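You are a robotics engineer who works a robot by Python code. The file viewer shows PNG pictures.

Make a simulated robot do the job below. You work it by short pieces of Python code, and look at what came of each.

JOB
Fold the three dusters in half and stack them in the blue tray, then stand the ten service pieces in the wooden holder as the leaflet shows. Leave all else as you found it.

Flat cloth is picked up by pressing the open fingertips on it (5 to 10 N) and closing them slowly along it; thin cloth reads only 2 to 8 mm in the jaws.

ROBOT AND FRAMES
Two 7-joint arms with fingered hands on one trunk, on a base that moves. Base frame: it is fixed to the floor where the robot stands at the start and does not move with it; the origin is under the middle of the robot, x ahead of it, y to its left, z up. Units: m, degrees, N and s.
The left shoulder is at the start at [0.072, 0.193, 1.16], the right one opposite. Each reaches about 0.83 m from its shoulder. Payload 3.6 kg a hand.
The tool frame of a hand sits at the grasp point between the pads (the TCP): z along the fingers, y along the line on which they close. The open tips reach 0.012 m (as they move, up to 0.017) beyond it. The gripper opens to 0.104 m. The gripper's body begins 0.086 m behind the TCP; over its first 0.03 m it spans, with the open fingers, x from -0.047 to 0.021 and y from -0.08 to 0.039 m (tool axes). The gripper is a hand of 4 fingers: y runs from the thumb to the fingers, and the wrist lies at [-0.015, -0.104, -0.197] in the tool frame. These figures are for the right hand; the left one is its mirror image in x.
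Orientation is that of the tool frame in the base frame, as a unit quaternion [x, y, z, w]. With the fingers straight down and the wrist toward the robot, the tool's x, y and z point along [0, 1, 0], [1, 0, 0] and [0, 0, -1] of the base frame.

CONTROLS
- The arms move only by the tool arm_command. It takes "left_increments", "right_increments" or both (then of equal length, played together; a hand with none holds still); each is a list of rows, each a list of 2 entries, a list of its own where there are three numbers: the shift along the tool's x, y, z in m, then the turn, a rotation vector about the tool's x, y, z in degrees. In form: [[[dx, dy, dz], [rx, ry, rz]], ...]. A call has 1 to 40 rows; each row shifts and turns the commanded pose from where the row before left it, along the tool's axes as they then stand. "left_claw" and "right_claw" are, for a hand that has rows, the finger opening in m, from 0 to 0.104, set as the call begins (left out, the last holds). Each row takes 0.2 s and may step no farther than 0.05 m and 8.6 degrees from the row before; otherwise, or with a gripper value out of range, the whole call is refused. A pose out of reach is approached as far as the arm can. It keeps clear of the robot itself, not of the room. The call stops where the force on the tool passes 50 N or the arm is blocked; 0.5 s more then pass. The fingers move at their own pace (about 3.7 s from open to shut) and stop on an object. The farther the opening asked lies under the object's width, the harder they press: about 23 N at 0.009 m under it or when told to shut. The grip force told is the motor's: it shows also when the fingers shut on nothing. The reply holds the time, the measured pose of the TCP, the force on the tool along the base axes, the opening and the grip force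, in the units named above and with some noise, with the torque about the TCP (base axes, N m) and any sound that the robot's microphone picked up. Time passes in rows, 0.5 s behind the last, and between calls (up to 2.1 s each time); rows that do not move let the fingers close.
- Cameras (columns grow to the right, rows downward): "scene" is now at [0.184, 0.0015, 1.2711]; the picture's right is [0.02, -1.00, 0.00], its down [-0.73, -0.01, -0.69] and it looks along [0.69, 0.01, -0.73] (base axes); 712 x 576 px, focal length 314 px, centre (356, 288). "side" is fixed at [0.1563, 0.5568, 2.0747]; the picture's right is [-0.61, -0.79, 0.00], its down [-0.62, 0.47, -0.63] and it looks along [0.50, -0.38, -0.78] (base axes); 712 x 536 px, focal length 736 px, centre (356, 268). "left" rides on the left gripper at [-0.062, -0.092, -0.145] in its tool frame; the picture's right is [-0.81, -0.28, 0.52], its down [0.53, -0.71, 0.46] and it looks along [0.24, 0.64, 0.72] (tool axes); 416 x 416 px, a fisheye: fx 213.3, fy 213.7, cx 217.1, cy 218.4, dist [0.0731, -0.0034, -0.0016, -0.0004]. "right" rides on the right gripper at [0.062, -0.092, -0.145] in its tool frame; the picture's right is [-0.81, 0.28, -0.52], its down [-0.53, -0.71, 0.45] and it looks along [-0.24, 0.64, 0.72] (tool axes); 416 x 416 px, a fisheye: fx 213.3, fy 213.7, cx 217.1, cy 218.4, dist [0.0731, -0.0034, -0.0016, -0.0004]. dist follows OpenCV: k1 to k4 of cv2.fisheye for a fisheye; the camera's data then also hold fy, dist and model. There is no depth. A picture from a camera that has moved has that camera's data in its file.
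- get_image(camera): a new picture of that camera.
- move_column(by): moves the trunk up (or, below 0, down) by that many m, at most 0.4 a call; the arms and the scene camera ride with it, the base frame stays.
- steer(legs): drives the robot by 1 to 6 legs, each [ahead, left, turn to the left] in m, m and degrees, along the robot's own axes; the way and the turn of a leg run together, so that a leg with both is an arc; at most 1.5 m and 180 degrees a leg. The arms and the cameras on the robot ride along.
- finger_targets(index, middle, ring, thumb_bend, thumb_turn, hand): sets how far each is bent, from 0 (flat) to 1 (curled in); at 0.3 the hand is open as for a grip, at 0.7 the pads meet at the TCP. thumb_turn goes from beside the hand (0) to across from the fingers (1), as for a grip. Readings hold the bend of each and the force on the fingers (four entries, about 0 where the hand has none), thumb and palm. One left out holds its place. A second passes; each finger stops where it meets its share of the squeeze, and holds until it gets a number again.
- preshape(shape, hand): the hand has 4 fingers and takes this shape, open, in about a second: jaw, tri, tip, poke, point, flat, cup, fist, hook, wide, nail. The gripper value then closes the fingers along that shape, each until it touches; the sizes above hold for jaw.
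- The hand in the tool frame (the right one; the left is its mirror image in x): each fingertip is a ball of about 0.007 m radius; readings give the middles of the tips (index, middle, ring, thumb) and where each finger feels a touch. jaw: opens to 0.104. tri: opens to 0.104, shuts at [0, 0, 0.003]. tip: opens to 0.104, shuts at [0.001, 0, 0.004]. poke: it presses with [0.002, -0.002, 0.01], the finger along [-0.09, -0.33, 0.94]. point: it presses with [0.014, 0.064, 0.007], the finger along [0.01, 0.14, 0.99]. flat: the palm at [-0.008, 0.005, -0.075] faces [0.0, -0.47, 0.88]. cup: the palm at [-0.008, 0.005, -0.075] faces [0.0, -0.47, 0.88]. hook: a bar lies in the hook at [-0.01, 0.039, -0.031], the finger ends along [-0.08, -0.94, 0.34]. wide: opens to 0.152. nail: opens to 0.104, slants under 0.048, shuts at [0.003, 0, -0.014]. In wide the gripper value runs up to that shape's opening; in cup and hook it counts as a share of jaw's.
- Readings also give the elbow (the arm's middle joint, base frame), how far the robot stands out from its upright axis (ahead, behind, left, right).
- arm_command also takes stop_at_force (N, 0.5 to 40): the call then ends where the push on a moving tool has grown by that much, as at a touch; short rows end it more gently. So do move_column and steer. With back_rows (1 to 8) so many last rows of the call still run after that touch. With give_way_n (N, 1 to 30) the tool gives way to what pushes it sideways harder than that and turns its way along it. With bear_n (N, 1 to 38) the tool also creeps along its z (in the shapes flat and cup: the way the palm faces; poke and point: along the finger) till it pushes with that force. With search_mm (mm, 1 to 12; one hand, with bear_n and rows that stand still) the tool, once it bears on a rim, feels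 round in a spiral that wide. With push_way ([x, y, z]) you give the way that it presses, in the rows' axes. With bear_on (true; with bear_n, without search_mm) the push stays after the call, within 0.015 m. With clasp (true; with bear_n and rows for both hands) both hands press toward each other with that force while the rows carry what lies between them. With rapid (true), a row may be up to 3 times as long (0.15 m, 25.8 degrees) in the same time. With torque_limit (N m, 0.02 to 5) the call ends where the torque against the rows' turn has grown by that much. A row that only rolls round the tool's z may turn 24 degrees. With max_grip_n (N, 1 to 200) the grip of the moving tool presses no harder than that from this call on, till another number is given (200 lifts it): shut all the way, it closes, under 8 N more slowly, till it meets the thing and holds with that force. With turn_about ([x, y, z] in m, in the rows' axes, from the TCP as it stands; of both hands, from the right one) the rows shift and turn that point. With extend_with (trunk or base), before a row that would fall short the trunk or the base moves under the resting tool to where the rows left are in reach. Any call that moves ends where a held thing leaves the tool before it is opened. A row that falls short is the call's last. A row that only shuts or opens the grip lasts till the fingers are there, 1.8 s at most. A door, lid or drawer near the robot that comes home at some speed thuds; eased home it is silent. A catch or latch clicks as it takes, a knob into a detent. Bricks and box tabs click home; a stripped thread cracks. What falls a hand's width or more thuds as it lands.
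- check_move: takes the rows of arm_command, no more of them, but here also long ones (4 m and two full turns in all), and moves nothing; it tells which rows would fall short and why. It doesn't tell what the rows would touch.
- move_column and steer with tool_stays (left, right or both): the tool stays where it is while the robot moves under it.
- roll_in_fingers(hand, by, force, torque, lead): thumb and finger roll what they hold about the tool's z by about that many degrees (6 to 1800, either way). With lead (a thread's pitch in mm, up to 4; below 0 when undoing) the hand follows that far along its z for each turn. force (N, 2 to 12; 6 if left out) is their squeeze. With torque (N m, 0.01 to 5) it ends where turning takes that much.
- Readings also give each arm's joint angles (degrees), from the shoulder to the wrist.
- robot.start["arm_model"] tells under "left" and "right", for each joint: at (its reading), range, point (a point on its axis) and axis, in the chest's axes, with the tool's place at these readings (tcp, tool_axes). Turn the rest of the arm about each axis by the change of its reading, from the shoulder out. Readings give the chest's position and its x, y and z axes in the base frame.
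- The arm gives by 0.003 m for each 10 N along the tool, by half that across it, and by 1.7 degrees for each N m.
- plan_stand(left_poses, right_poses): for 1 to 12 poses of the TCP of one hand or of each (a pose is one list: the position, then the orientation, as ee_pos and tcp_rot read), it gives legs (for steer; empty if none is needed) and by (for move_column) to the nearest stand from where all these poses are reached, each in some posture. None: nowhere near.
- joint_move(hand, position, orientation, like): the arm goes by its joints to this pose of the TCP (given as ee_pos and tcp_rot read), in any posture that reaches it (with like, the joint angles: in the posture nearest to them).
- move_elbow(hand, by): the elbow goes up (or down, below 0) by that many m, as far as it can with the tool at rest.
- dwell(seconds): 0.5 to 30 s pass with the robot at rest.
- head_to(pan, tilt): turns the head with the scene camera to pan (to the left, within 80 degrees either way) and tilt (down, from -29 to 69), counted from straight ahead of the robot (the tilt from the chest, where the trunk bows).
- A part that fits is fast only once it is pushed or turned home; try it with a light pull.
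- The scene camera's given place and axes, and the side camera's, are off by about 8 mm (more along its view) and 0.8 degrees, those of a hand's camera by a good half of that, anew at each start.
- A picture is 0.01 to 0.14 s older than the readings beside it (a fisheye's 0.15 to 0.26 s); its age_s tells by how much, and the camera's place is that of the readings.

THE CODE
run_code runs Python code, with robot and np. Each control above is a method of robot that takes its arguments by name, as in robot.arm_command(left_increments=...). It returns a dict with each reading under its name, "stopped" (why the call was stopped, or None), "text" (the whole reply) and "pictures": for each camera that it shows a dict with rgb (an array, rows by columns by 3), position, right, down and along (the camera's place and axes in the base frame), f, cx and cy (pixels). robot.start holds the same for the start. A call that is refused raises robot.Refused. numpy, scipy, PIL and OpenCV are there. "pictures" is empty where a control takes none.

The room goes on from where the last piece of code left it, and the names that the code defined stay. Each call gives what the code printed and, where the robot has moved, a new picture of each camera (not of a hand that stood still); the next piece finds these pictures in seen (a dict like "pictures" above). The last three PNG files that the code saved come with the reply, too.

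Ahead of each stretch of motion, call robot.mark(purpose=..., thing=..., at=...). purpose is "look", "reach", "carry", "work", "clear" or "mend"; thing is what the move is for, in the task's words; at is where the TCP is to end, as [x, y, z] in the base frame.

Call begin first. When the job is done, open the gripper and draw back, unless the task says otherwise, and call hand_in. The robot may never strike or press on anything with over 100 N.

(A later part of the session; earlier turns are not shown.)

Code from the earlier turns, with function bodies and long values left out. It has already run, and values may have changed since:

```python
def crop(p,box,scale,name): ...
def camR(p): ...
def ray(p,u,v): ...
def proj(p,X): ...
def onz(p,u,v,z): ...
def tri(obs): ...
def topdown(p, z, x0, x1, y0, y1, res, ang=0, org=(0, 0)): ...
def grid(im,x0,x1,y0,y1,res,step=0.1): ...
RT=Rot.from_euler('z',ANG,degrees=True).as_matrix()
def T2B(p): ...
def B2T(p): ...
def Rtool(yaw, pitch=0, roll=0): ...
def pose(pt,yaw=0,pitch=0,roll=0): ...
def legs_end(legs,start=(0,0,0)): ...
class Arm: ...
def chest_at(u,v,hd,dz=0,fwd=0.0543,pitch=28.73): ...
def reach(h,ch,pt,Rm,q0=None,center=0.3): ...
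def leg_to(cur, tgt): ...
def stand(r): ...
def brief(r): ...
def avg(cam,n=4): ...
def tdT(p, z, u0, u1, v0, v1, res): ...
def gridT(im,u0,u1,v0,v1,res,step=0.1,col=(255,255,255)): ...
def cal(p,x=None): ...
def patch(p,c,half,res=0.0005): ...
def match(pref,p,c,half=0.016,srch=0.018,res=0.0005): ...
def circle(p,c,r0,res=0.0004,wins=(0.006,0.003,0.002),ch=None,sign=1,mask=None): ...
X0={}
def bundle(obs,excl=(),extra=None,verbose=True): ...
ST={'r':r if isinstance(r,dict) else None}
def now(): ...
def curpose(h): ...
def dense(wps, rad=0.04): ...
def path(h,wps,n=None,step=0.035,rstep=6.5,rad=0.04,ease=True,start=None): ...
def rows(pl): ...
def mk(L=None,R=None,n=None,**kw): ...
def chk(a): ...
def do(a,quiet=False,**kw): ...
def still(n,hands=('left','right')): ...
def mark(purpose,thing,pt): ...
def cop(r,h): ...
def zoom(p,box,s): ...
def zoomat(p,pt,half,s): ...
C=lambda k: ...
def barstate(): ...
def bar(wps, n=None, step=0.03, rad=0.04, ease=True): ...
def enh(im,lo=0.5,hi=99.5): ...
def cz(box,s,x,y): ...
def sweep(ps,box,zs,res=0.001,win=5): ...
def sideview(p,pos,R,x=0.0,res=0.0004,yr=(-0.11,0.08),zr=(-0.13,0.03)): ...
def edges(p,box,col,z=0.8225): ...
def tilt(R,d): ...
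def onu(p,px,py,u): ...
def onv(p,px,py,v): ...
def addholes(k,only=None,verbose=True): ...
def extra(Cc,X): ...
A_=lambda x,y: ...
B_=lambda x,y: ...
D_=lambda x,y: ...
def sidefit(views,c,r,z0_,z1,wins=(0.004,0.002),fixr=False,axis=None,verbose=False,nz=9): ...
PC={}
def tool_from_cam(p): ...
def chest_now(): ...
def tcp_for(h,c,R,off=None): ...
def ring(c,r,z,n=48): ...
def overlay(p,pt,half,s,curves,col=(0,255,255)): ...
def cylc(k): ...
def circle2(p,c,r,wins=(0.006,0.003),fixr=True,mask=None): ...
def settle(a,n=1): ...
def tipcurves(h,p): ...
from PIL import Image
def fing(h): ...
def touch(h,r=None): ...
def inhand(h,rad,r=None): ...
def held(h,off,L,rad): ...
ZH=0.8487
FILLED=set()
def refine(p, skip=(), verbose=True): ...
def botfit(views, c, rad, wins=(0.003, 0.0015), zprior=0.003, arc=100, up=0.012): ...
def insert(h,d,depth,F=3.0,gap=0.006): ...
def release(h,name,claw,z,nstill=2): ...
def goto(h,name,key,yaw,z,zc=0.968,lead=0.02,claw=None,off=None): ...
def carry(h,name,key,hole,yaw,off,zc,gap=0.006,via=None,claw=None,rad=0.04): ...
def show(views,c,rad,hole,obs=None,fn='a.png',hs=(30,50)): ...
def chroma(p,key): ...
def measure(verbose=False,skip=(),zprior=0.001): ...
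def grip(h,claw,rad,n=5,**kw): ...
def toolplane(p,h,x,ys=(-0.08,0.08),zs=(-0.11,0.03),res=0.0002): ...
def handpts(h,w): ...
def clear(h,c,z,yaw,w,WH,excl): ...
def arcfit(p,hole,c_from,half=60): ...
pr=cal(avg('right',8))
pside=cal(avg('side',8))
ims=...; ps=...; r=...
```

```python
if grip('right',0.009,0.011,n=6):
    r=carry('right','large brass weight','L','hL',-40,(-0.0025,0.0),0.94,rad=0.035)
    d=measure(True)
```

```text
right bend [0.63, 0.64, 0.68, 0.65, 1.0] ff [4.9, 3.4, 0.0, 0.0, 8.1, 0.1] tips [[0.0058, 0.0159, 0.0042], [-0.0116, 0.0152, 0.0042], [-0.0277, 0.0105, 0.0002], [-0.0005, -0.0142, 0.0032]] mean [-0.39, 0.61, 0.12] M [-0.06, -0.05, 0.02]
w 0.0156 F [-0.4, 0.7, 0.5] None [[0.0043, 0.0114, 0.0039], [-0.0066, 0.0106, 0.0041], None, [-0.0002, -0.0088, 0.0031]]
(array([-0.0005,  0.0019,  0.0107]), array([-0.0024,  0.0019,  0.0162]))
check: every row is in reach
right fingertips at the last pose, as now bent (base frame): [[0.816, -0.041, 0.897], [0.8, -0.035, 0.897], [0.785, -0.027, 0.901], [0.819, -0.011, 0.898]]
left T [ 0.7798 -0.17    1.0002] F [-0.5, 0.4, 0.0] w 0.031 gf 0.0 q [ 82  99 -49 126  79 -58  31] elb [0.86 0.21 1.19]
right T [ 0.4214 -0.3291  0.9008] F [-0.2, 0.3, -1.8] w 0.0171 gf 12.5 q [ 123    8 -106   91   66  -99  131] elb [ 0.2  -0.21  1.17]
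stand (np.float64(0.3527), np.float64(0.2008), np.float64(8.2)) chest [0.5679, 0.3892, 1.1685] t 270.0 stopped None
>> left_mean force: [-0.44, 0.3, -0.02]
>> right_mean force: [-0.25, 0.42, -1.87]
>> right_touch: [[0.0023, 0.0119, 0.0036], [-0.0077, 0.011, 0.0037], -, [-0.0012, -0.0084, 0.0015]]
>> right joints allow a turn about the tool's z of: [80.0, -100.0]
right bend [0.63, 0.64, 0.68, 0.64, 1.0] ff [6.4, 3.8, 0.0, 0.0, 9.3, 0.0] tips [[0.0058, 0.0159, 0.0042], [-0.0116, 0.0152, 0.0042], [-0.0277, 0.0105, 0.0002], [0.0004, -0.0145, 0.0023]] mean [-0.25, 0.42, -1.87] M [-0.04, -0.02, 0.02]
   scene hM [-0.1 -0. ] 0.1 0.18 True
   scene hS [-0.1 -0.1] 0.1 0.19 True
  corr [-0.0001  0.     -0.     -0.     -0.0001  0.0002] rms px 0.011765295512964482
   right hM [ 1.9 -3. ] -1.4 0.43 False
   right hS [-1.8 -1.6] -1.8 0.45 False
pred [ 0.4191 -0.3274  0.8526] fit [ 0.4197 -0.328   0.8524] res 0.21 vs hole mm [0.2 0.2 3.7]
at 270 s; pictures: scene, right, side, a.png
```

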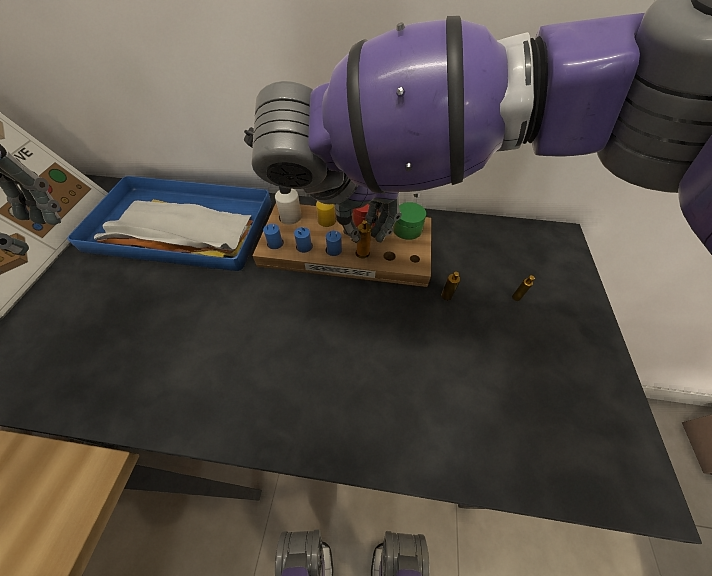

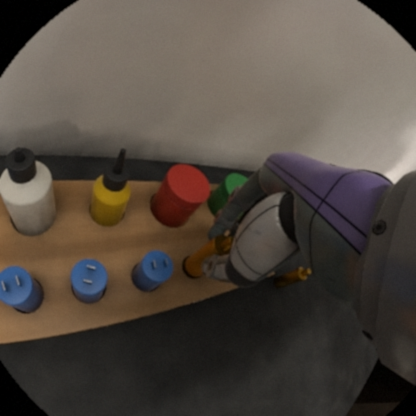

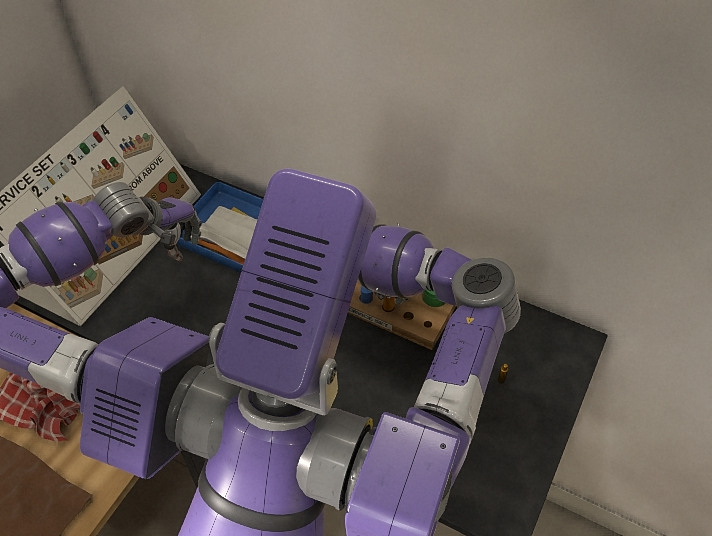

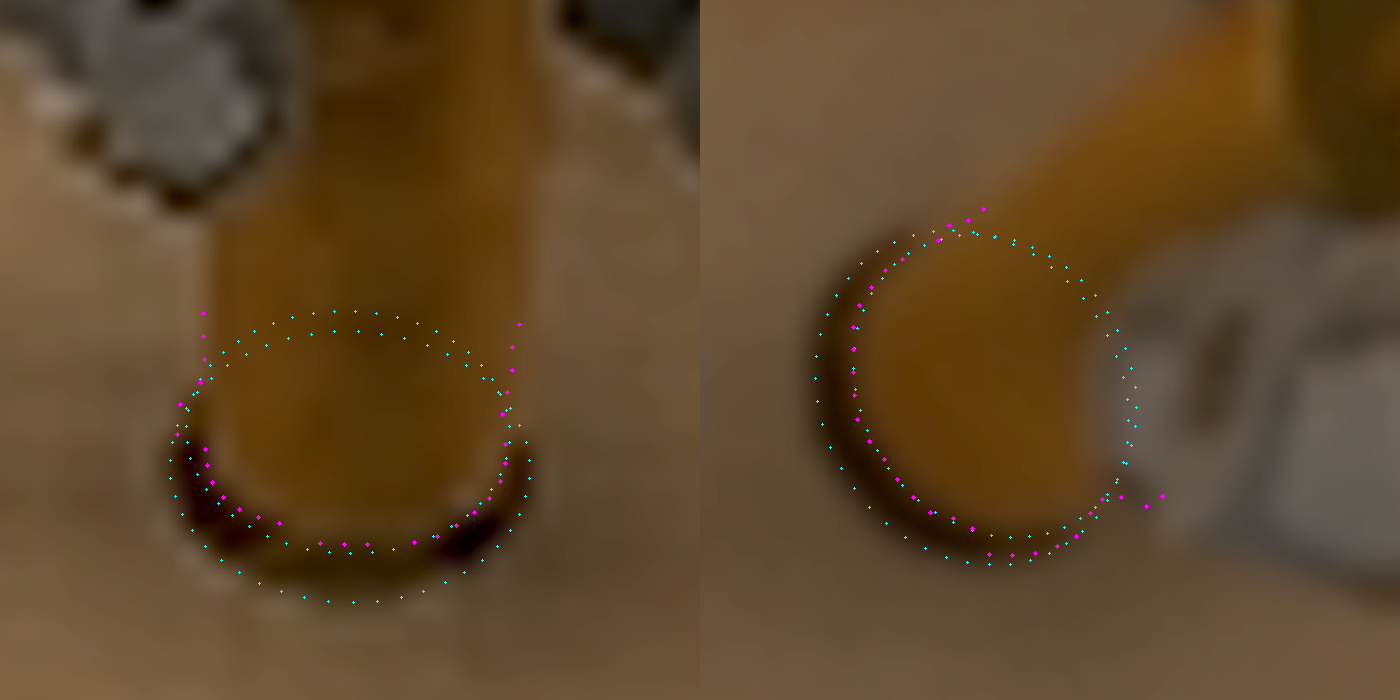

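```python
def measure2(hs=(12,22)):
    H=ST['held']; h=H['h']; rad=PC[H['key']]['r']; qs,qh,cb,d=ST['m']; c=held(h,H['off'],H['L'],rad); vs=[]
    for q in(qs,qh):
        sh=arcfit(q,H['hole'],c,half=70); q3=dict(q); q3['position']=q['position']-RT@np.array([*sh,0]); print(q['cam'],'rim shift',(sh*1000).round(2)); vs.append(q3 if q is qh else q)
    cb,e,obs=botfit(vs,c,rad,zprior=0.001,wins=(0.002,0.001)); d=cb-[*X0[H['hole']][:2],ZH]; print('pred',((c-[*X0[H['hole']][:2],ZH])*1000).round(1),'fit',(d*1000).round(1),round(e,2))
    show(vs,cb,rad,H['hole'],obs,hs=hs); return d
d=measure2()
if np.linalg.norm(d[:2])<0.001: r=insert('right',-d[:2]*0.8,d[2]+0.026)
```

```text
scene rim shift [ 0.22 -0.04]
right rim shift [ 0.59 -0.24]
pred [-0.5  0.8  3.9] fit [-0.2  0.1  4.1] 0.12
left T [ 0.7798 -0.1698  1.0002] F [-0.4, 0.5, 0.2] w 0.031 gf 0.0 q [ 82  99 -49 126  79 -58  31] elb [0.86 0.21 1.19]
right T [ 0.4214 -0.3299  0.8754] F [0.0, 0.6, -0.6] w 0.0175 gf 11.9 q [ 120    8 -107   89   63  -98  131] elb [ 0.2  -0.21  1.16]
stand (np.float64(0.3527), np.float64(0.2008), np.float64(8.2)) chest [0.5678, 0.3894, 1.1685] t 272.1 stopped stopped in row 7 (right hand): the force on the tool changed by as much as was asked; the commanded pose now lies on the row's line, as far along as the tool got
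>> right_touch: [[0.0026, 0.0124, 0.0029], [-0.0074, 0.0117, 0.0027], -, [-0.0013, -0.0086, 0.0024]]
>> right joints allow a turn about the tool's z of: [90.0, -100.0]
>> stopped in row 7 (right hand): the force on the tool changed by as much as was asked; the commanded pose now lies on the row's line, as far along as the tool got
right bend [0.64, 0.64, 0.68, 0.64, 1.0] ff [6.6, 3.7, 0.0, 0.0, 9.6, 0.0] tips [[0.0058, 0.0159, 0.0042], [-0.0115, 0.0153, 0.0029], [-0.0277, 0.0105, 0.0002], [0.0004, -0.0145, 0.0023]] mean None M [-0.06, -0.01, 0.02]
went down 0.0254
at 272 s; pictures: scene, right, side, a.png
```

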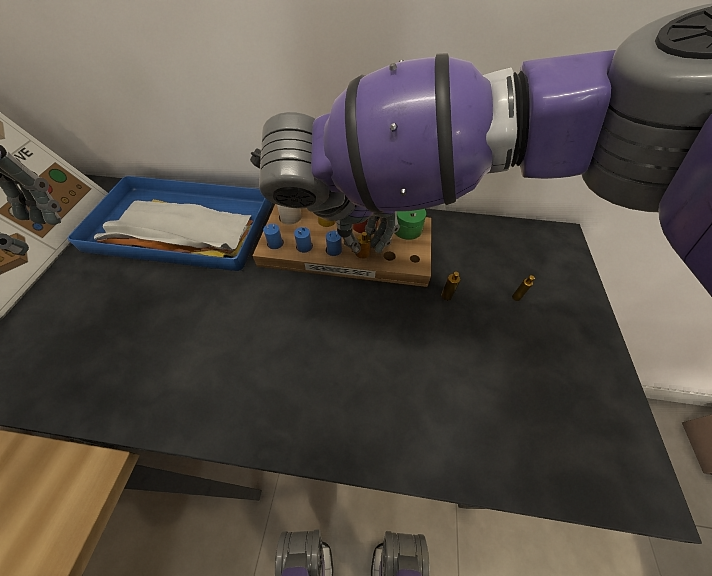

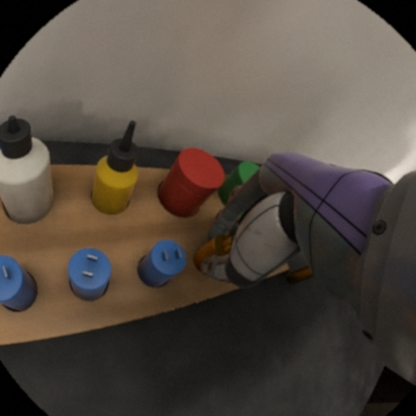

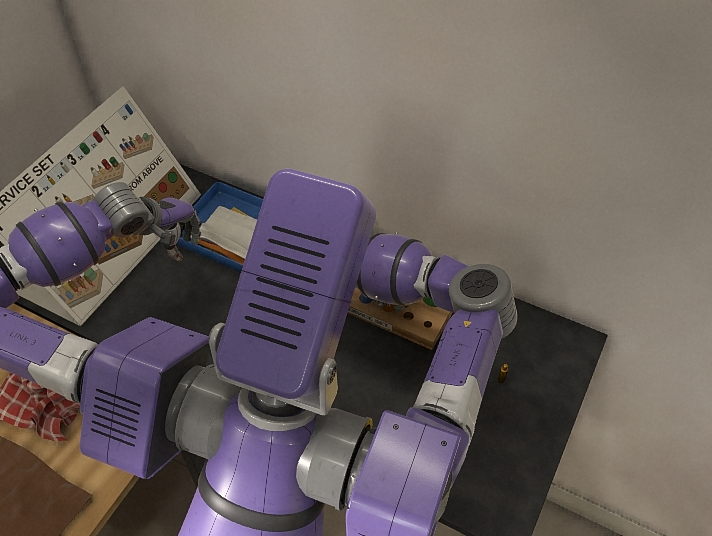

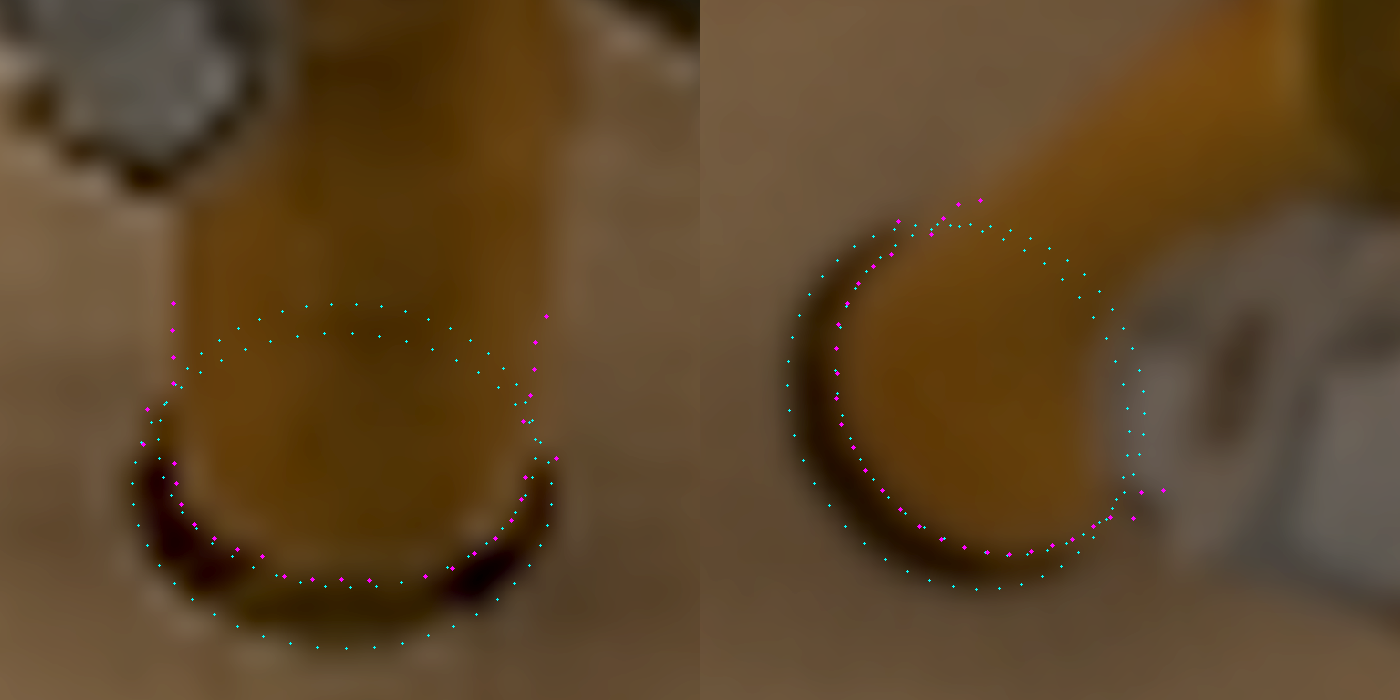

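```python
FILLED.add('hL'); PC['M']['top']=0.870; PC['S']['top']=0.864; PC['S']['c']=np.array([0.156,-0.2986])
r=release('right','large brass weight',0.027,0.918,2); print(r['stopped'],curpose('right')[0],r['right_grip_width'])
if r['stopped'] is None: r=goto('right','middle brass weight','M',-28,0.866,zc=0.932,lead=0.012,claw=0.030,off=(-0.0025,0.0008))
```

```text
None [ 0.4214 -0.3288  0.9177] 0.0281
check: every row is in reach
right fingertips at the last pose, as now bent (base frame): [[0.665, -0.061, 0.862], [0.648, -0.061, 0.862], [0.631, -0.06, 0.866], [0.662, -0.02, 0.864]]
left T [ 0.7798 -0.1699  1.0003] F [-0.4, 0.2, 0.1] w 0.031 gf 0.1 q [ 82  99 -49 126  79 -58  31] elb [0.86 0.21 1.19]
right T [ 0.2729 -0.283   0.8661] F [-0.3, 0.4, 0.2] w 0.0315 gf 0.1 q [ 123   38 -114  124   50  -92  128] elb [ 0.04 -0.18  1.17]
stand (np.float64(0.3527), np.float64(0.2008), np.float64(8.2)) chest [0.5678, 0.3893, 1.1687] t 276.6 stopped None
>> left_mean force: [-0.46, 0.21, 0.17]
>> right_mean force: [-0.25, 0.43, -0.01]
>> right joints allow a turn about the tool's z of: [60.0, -80.0]
ff [0.1, 0.0, 0.0, 0.1, 0.0, 0.0]
at 277 s; pictures: scene, right, side, a.png
```

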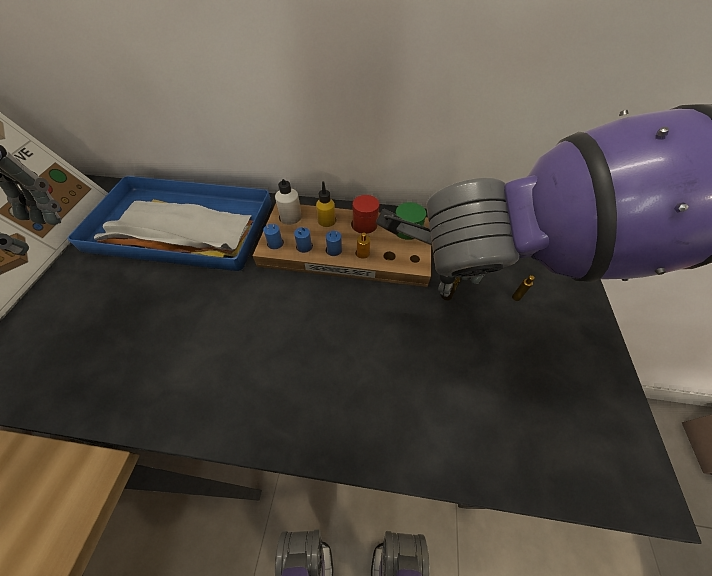

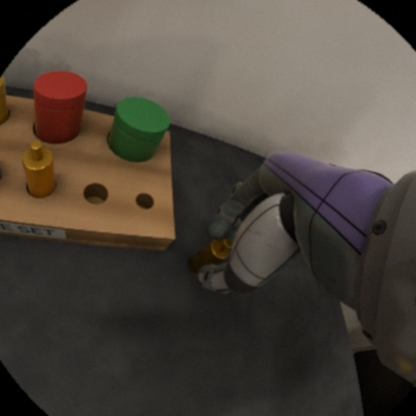

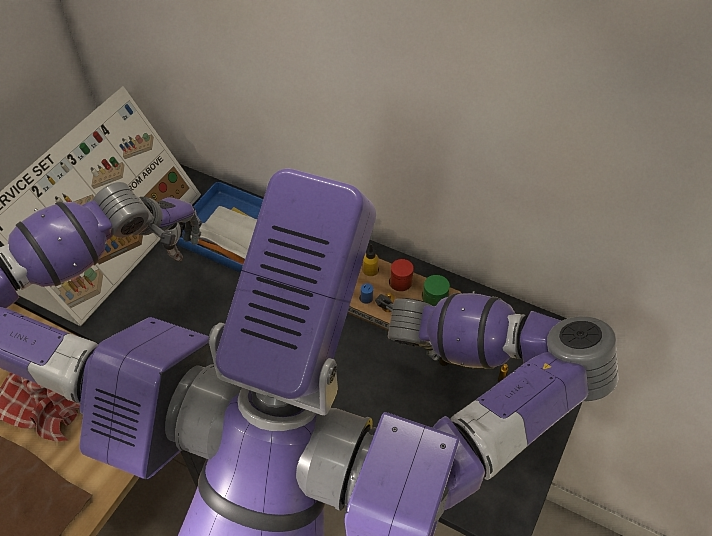

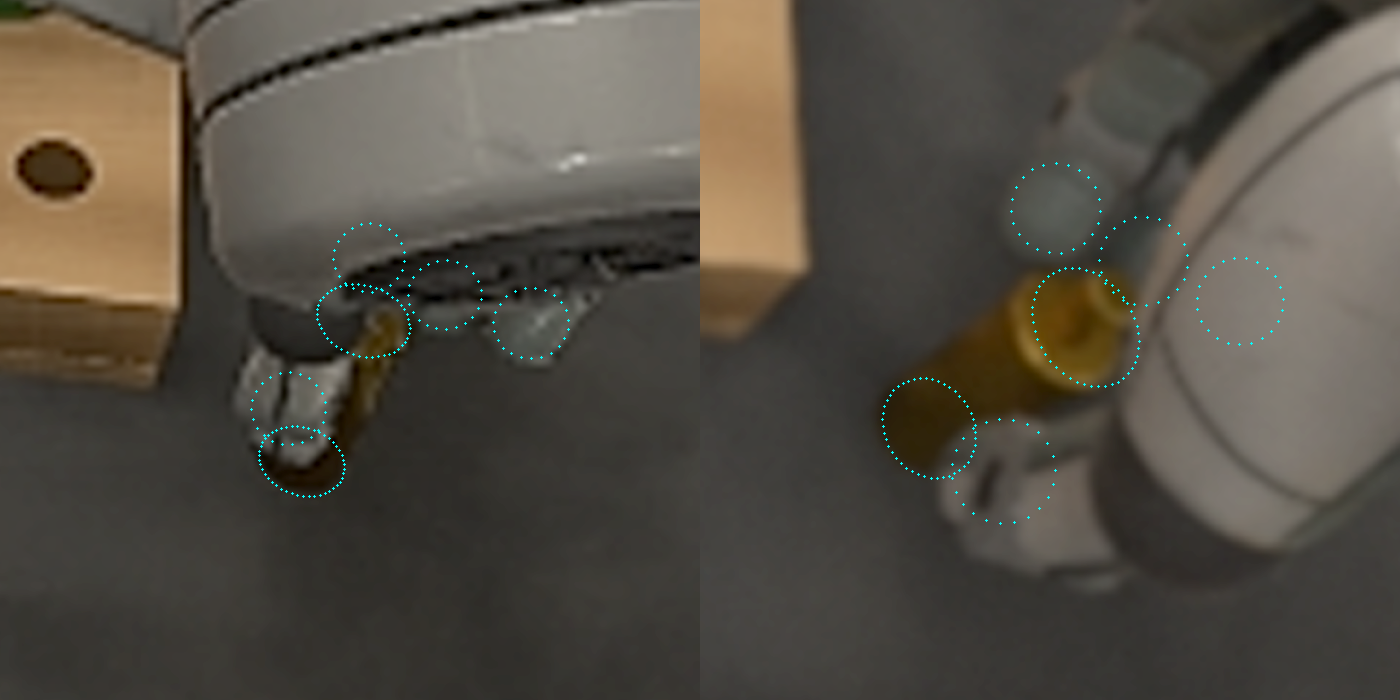

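```python
if grip('right',0.005,0.009,n=6):
    r=carry('right','middle brass weight','M','hM',-30,(-0.002,0.0003),0.928,rad=0.025)
    d=measure(False); d=measure2((10,19))
```

```text
right bend [0.66, 0.67, 0.7, 0.65, 1.0] ff [5.1, 3.6, 0.0, 0.0, 9.0, 0.0] tips [[0.0063, 0.0114, 0.0033], [-0.0117, 0.0117, 0.004], [-0.0285, 0.0075, 0.0003], [-0.0005, -0.0126, 0.0024]] mean [-0.12, 0.46, 0.32] M [-0.03, -0.01, 0.01]
w 0.0117 F [-0.1, 0.5, 0.2] None [[0.0043, 0.0079, 0.0039], [-0.0083, 0.0066, 0.0037], None, [0.0001, -0.0084, 0.0015]]
(array([-0.0013,  0.0007,  0.0092]), array([-0.0029,  0.001 ,  0.0138]))
check: every row is in reach
right fingertips at the last pose, as now bent (base frame): [[0.778, -0.056, 0.897], [0.761, -0.053, 0.897], [0.744, -0.047, 0.901], [0.774, -0.03, 0.899]]
left T [ 0.7798 -0.17    1.0003] F [-0.4, 0.4, 0.1] w 0.031 gf 0.0 q [ 82  99 -49 126  79 -58  31] elb [0.86 0.21 1.19]
right T [ 0.3755 -0.3304  0.9008] F [-0.1, 0.1, -1.0] w 0.0115 gf 11.4 q [ 124   20 -107  104   60  -94  124] elb [ 0.14 -0.21  1.18]
stand (np.float64(0.3527), np.float64(0.2008), np.float64(8.2)) chest [0.568, 0.389, 1.1678] t 280.9 stopped None
>> left_mean force: [-0.36, 0.37, 0.06]
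>> right_mean force: [-0.09, 0.1, -1.15]
>> right_touch: [[0.0039, 0.0084, 0.0038], [-0.0079, 0.0072, 0.0041], -, [0.0002, -0.0082, 0.0014]]
>> right joints allow a turn about the tool's z of: [70.0, -90.0]
right bend [0.66, 0.67, 0.7, 0.65, 1.0] ff [5.1, 3.6, 0.0, 0.0, 8.9, 0.1] tips [[0.0063, 0.0114, 0.0033], [-0.0117, 0.0117, 0.004], [-0.0285, 0.0075, 0.0003], [-0.0005, -0.0126, 0.0024]] mean [-0.09, 0.1, -1.15] M [-0.02, 0.0, 0.01]
pred [ 0.3737 -0.3299  0.8544] fit [ 0.3743 -0.3298  0.8529] res 0.14 vs hole mm [ 0.8 -0.7  4.2]
scene rim shift [ 0.04 -0.09]
right rim shift [ 0.9  -0.35]
pred [ 0.1 -0.9  5.7] fit [ 0.5 -0.1  5.4] 0.16
at 281 s; pictures: scene, right, side, a.png
```

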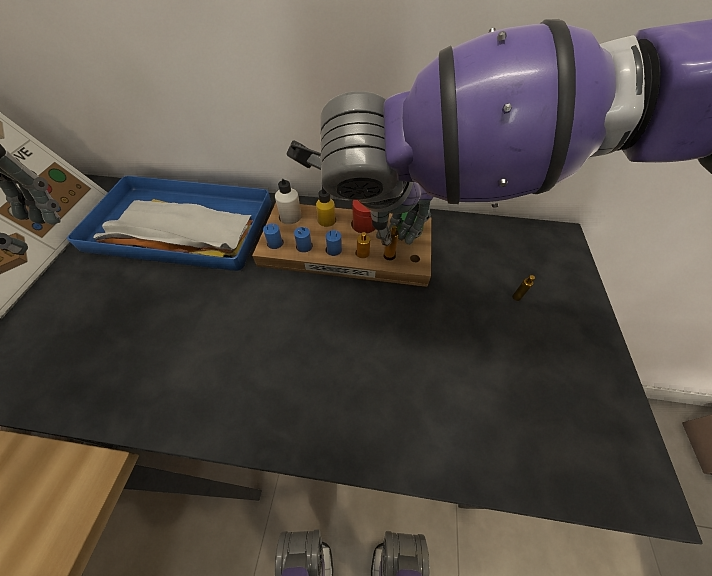

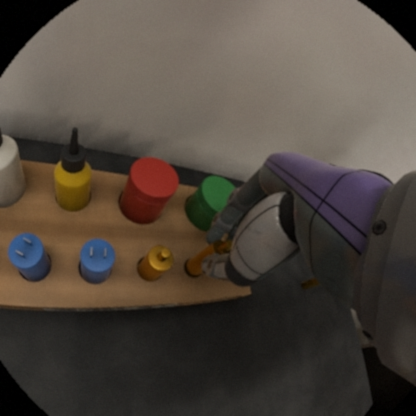

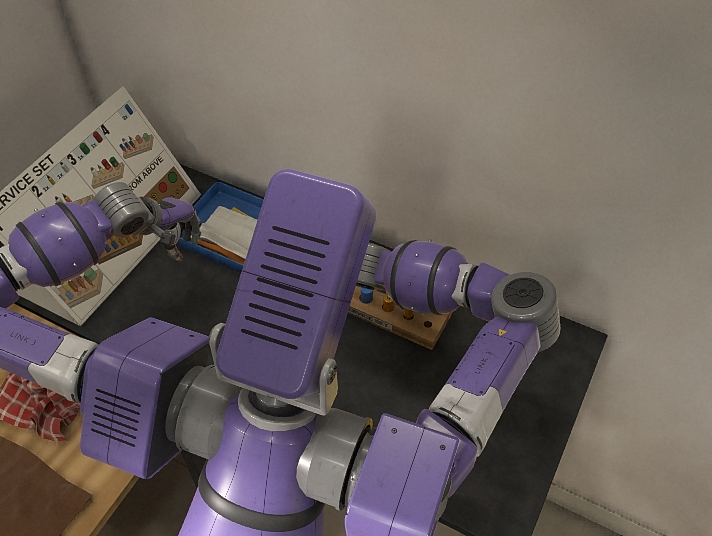

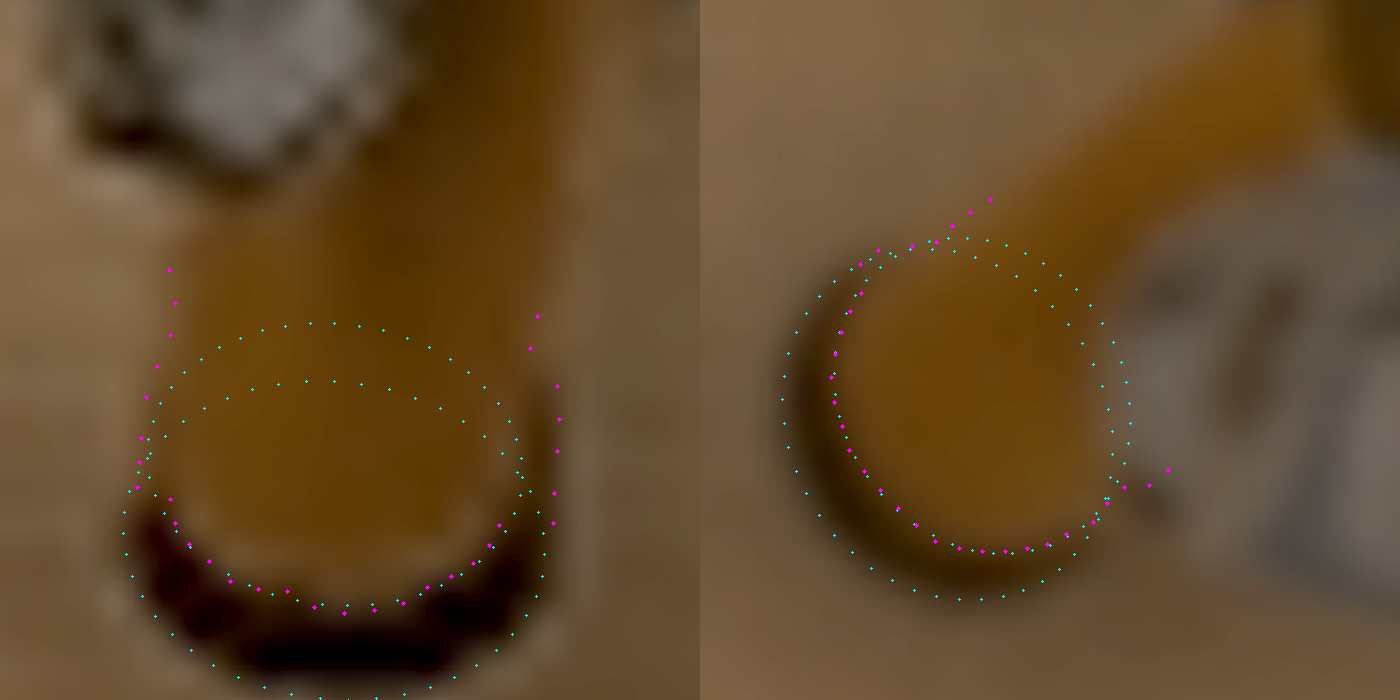

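```python
r=insert('right',(-0.0004,0.0003),d[2]+0.026)
```

```text
left T [ 0.7797 -0.1699  1.0003] F [-0.5, 0.3, 0.1] w 0.031 gf 0.0 q [ 82  99 -49 126  79 -58  31] elb [0.86 0.21 1.19]
right T [ 0.3753 -0.3303  0.8746] F [-0.3, 0.3, -0.4] w 0.0115 gf 11.6 q [ 121   19 -109  102   57  -93  125] elb [ 0.14 -0.21  1.16]
stand (np.float64(0.3527), np.float64(0.2008), np.float64(8.2)) chest [0.5679, 0.3892, 1.1677] t 283.1 stopped stopped in row 7 (right hand): the force on the tool changed by as much as was asked; the commanded pose now lies on the row's line, as far along as the tool got
>> right_touch: [[0.004, 0.008, 0.0042], [-0.0091, 0.0074, 0.0044], -, [-0.0007, -0.0078, 0.0024]]
>> right joints allow a turn about the tool's z of: [70.0, -90.0]
>> stopped in row 7 (right hand): the force on the tool changed by as much as was asked; the commanded pose now lies on the row's line, as far along as the tool got
right bend [0.67, 0.67, 0.7, 0.65, 1.0] ff [5.5, 3.8, 0.1, 0.0, 9.3, 0.0] tips [[0.0063, 0.0114, 0.0033], [-0.0117, 0.0117, 0.004], [-0.0285, 0.0075, 0.0003], [-0.0005, -0.0126, 0.0024]] mean None M [-0.04, -0.06, 0.03]
went down 0.0262
at 283 s; pictures: scene, right, side
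```

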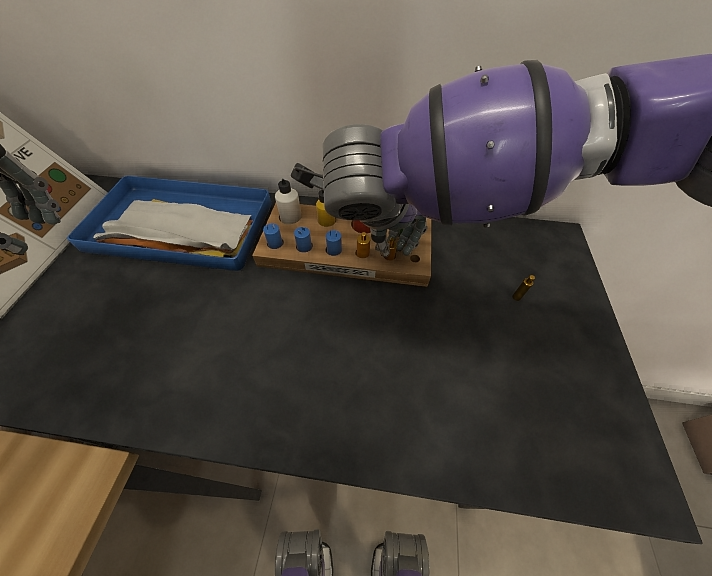

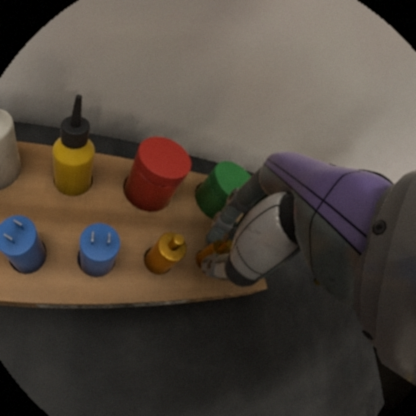

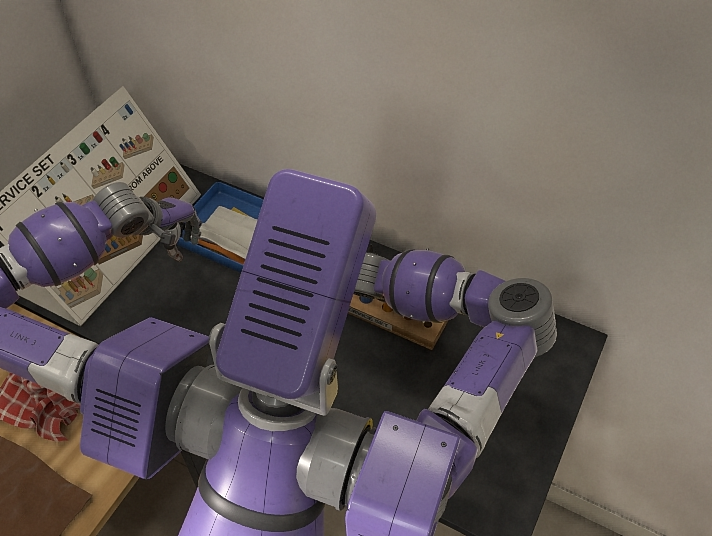

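```python
FILLED.add('hM')
r=release('right','middle brass weight',0.021,0.915,2); print(r['stopped'],curpose('right')[0],r['right_grip_width'])
if r['stopped'] is None: r=goto('right','small brass weight','S',-22,0.860,zc=0.928,lead=0.012,claw=0.026,off=(-0.0024,0.0003))
```

```text
None [ 0.375  -0.33    0.9153] 0.0203
check: every row is in reach
right fingertips at the last pose, as now bent (base frame): [[0.568, -0.118, 0.855], [0.551, -0.118, 0.855], [0.534, -0.119, 0.859], [0.561, -0.081, 0.856]]
left T [ 0.7797 -0.1699  1.0003] F [-0.2, 0.4, 0.1] w 0.031 gf 0.1 q [ 82  99 -49 126  79 -58  31] elb [0.86 0.21 1.19]
right T [ 0.1583 -0.2982  0.8593] F [-0.2, 0.0, 0.2] w 0.0236 gf 0.0 q [ 124   63 -117  128   40  -79  107] elb [-0.07 -0.1   1.16]
stand (np.float64(0.3527), np.float64(0.2008), np.float64(8.2)) chest [0.5679, 0.3892, 1.168] t 287.5 stopped None
>> left_mean force: [-0.26, 0.46, 0.15]
>> right_mean force: [0.08, 0.1, 0.0]
>> right joints allow a turn about the tool's z of: [80.0, -60.0]
ff [0.0, 0.1, 0.1, 0.1, 0.1, 0.0]
at 288 s; pictures: scene, right, side, a.png
```

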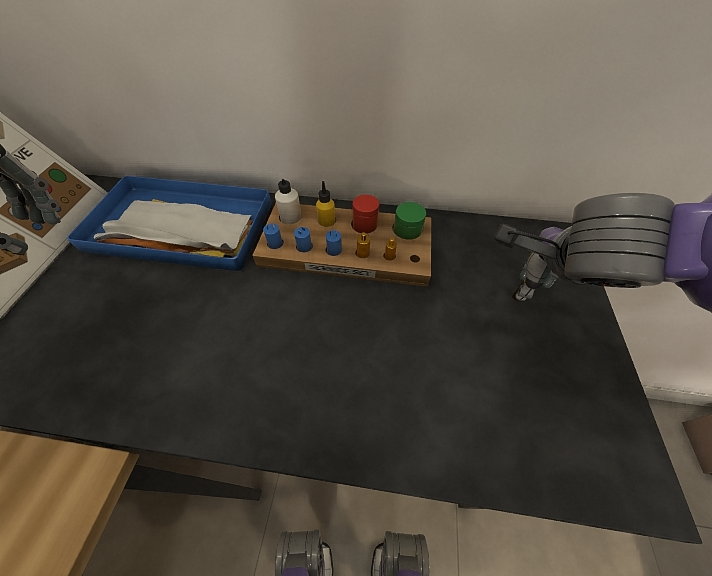

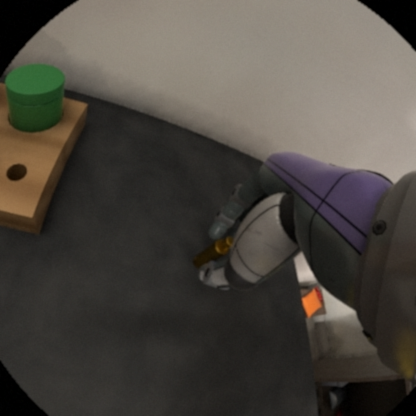

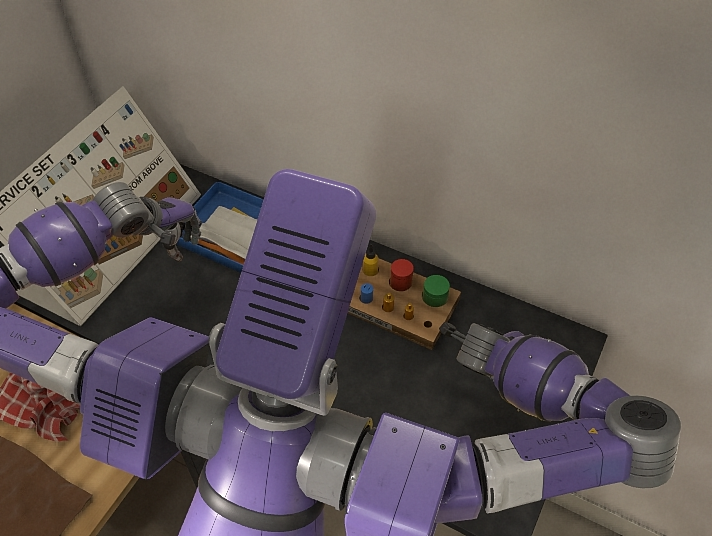

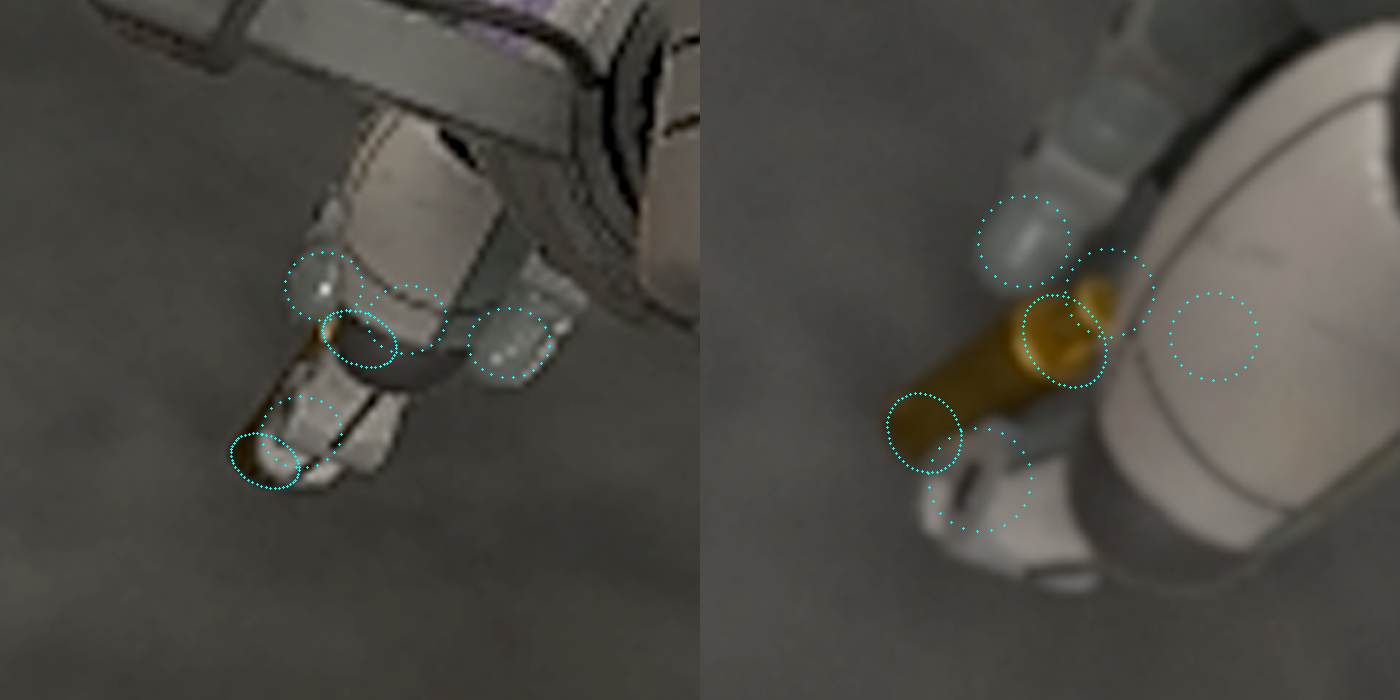

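```python
if grip('right',0.001,0.007,n=6):
    r=carry('right','small brass weight','S','hS',-34,(-0.0016,0.0),0.92,rad=0.025)
    d=measure(False); d=measure2((10,18))
```

```text
right bend [0.66, 0.68, 0.7, 0.69, 1.0] ff [6.3, 3.1, 0.0, 0.0, 9.3, 0.0] tips [[0.0072, 0.0122, 0.0042], [-0.0112, 0.0105, 0.004], [-0.0278, 0.0065, 0.0005], [-0.0001, -0.0092, 0.0026]] mean [-0.2, 0.02, 0.3] M [-0.01, -0.02, 0.02]
w 0.0066 F [-0.2, 0.0, 0.1] None [[0.0038, 0.0092, 0.0037], [-0.0074, 0.0076, 0.0037], None, [0.0007, -0.0032, 0.0029]]
(array([-0.0011,  0.0039,  0.0073]), array([-0.0012,  0.0031,  0.0124]))
check: every row is in reach
right fingertips at the last pose, as now bent (base frame): [[0.738, -0.074, 0.89], [0.721, -0.069, 0.89], [0.705, -0.062, 0.894], [0.735, -0.052, 0.891]]
left T [ 0.7798 -0.17    1.0002] F [-0.4, 0.3, 0.3] w 0.031 gf 0.0 q [ 82  99 -49 126  79 -58  31] elb [0.86 0.21 1.19]
right T [ 0.3317 -0.3307  0.8935] F [-0.2, 0.3, -0.4] w 0.0051 gf 11.9 q [ 123   26 -108  108   59  -95  126] elb [ 0.1  -0.2   1.17]
stand (np.float64(0.3527), np.float64(0.2008), np.float64(8.2)) chest [0.5679, 0.3891, 1.1681] t 292.4 stopped None
>> left_mean force: [-0.32, 0.27, 0.23]
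>> right_mean force: [-0.13, 0.23, -0.61]
>> right_touch: [[0.0039, 0.0089, 0.0042], [-0.007, 0.0064, 0.0036], -, [-0.0004, -0.0029, 0.0033]]
>> right joints allow a turn about the tool's z of: [70.0, -90.0]
right bend [0.66, 0.69, 0.7, 0.69, 1.0] ff [7.1, 3.0, 0.1, 0.0, 9.8, 0.0] tips [[0.0051, 0.0135, 0.0044], [-0.0105, 0.0084, 0.0045], [-0.0278, 0.0065, 0.0005], [0.0013, -0.0091, 0.0035]] mean [-0.13, 0.23, -0.61] M [-0.02, -0.02, 0.02]
pred [ 0.3301 -0.3298  0.8541] fit [ 0.3294 -0.33    0.8537] res 0.2 vs hole mm [-1.2  0.   5. ]
scene rim shift [ 0.15 -0.07]
right rim shift [ 0.34 -0.2 ]
pred [-0.4  0.3  5.4] fit [-1.2  0.2  5.3] 0.15
at 292 s; pictures: scene, right, side, a.png
```

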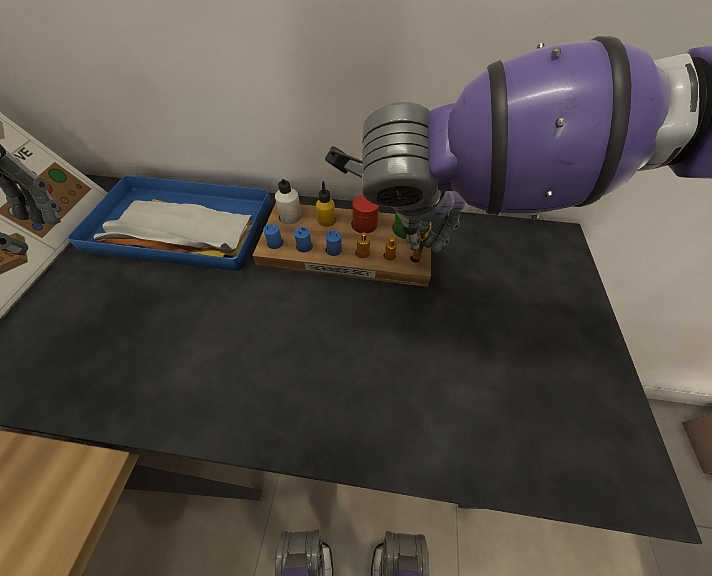

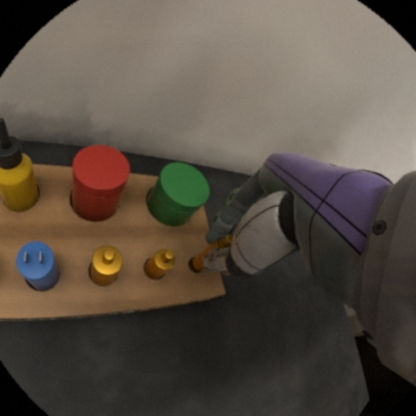

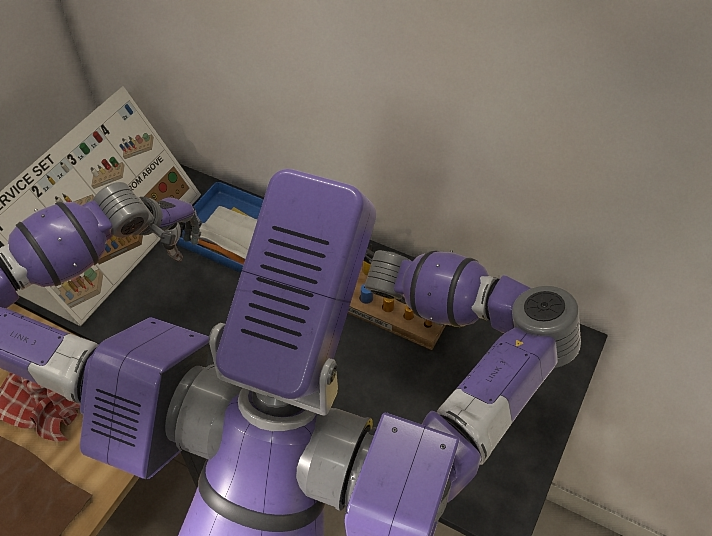

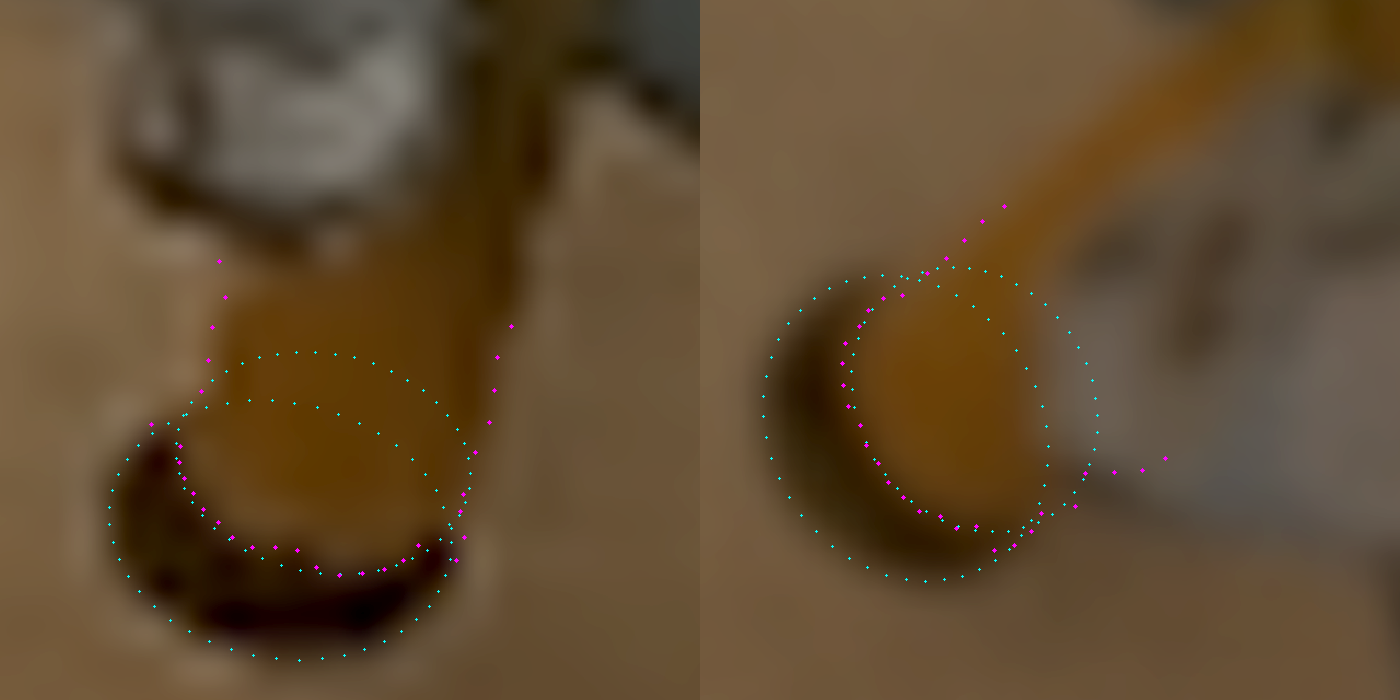

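```python
r=insert('right',(0.0013,0.0002),d[2]+0.026)
```

```text
left T [ 0.7798 -0.1698  1.0002] F [-0.3, 0.4, 0.3] w 0.031 gf 0.1 q [ 82  99 -49 126  79 -58  31] elb [0.86 0.21 1.19]
right T [ 0.3329 -0.3301  0.8674] F [-0.1, 0.2, 0.7] w 0.005 gf 12.2 q [ 120   25 -109  106   56  -94  127] elb [ 0.11 -0.2   1.16]
stand (np.float64(0.3527), np.float64(0.2008), np.float64(8.2)) chest [0.5679, 0.3893, 1.168] t 294.5 stopped stopped in row 7 (right hand): the force on the tool changed by as much as was asked; the commanded pose now lies on the row's line, as far along as the tool got
>> right_touch: [[0.0039, 0.0086, 0.004], [-0.0074, 0.0069, 0.0038], -, [0.0005, -0.0025, 0.0025]]
>> right joints allow a turn about the tool's z of: [70.0, -90.0]
>> stopped in row 7 (right hand): the force on the tool changed by as much as was asked; the commanded pose now lies on the row's line, as far along as the tool got
right bend [0.66, 0.69, 0.7, 0.69, 1.0] ff [7.6, 3.3, 0.0, 0.0, 10.3, 0.1] tips [[0.0065, 0.0125, 0.0046], [-0.0105, 0.0084, 0.0045], [-0.0278, 0.0065, 0.0005], [0.0013, -0.0091, 0.0035]] mean None M [-0.03, 0.01, 0.0]
went down 0.0261
at 294 s; pictures: scene, right, side
```

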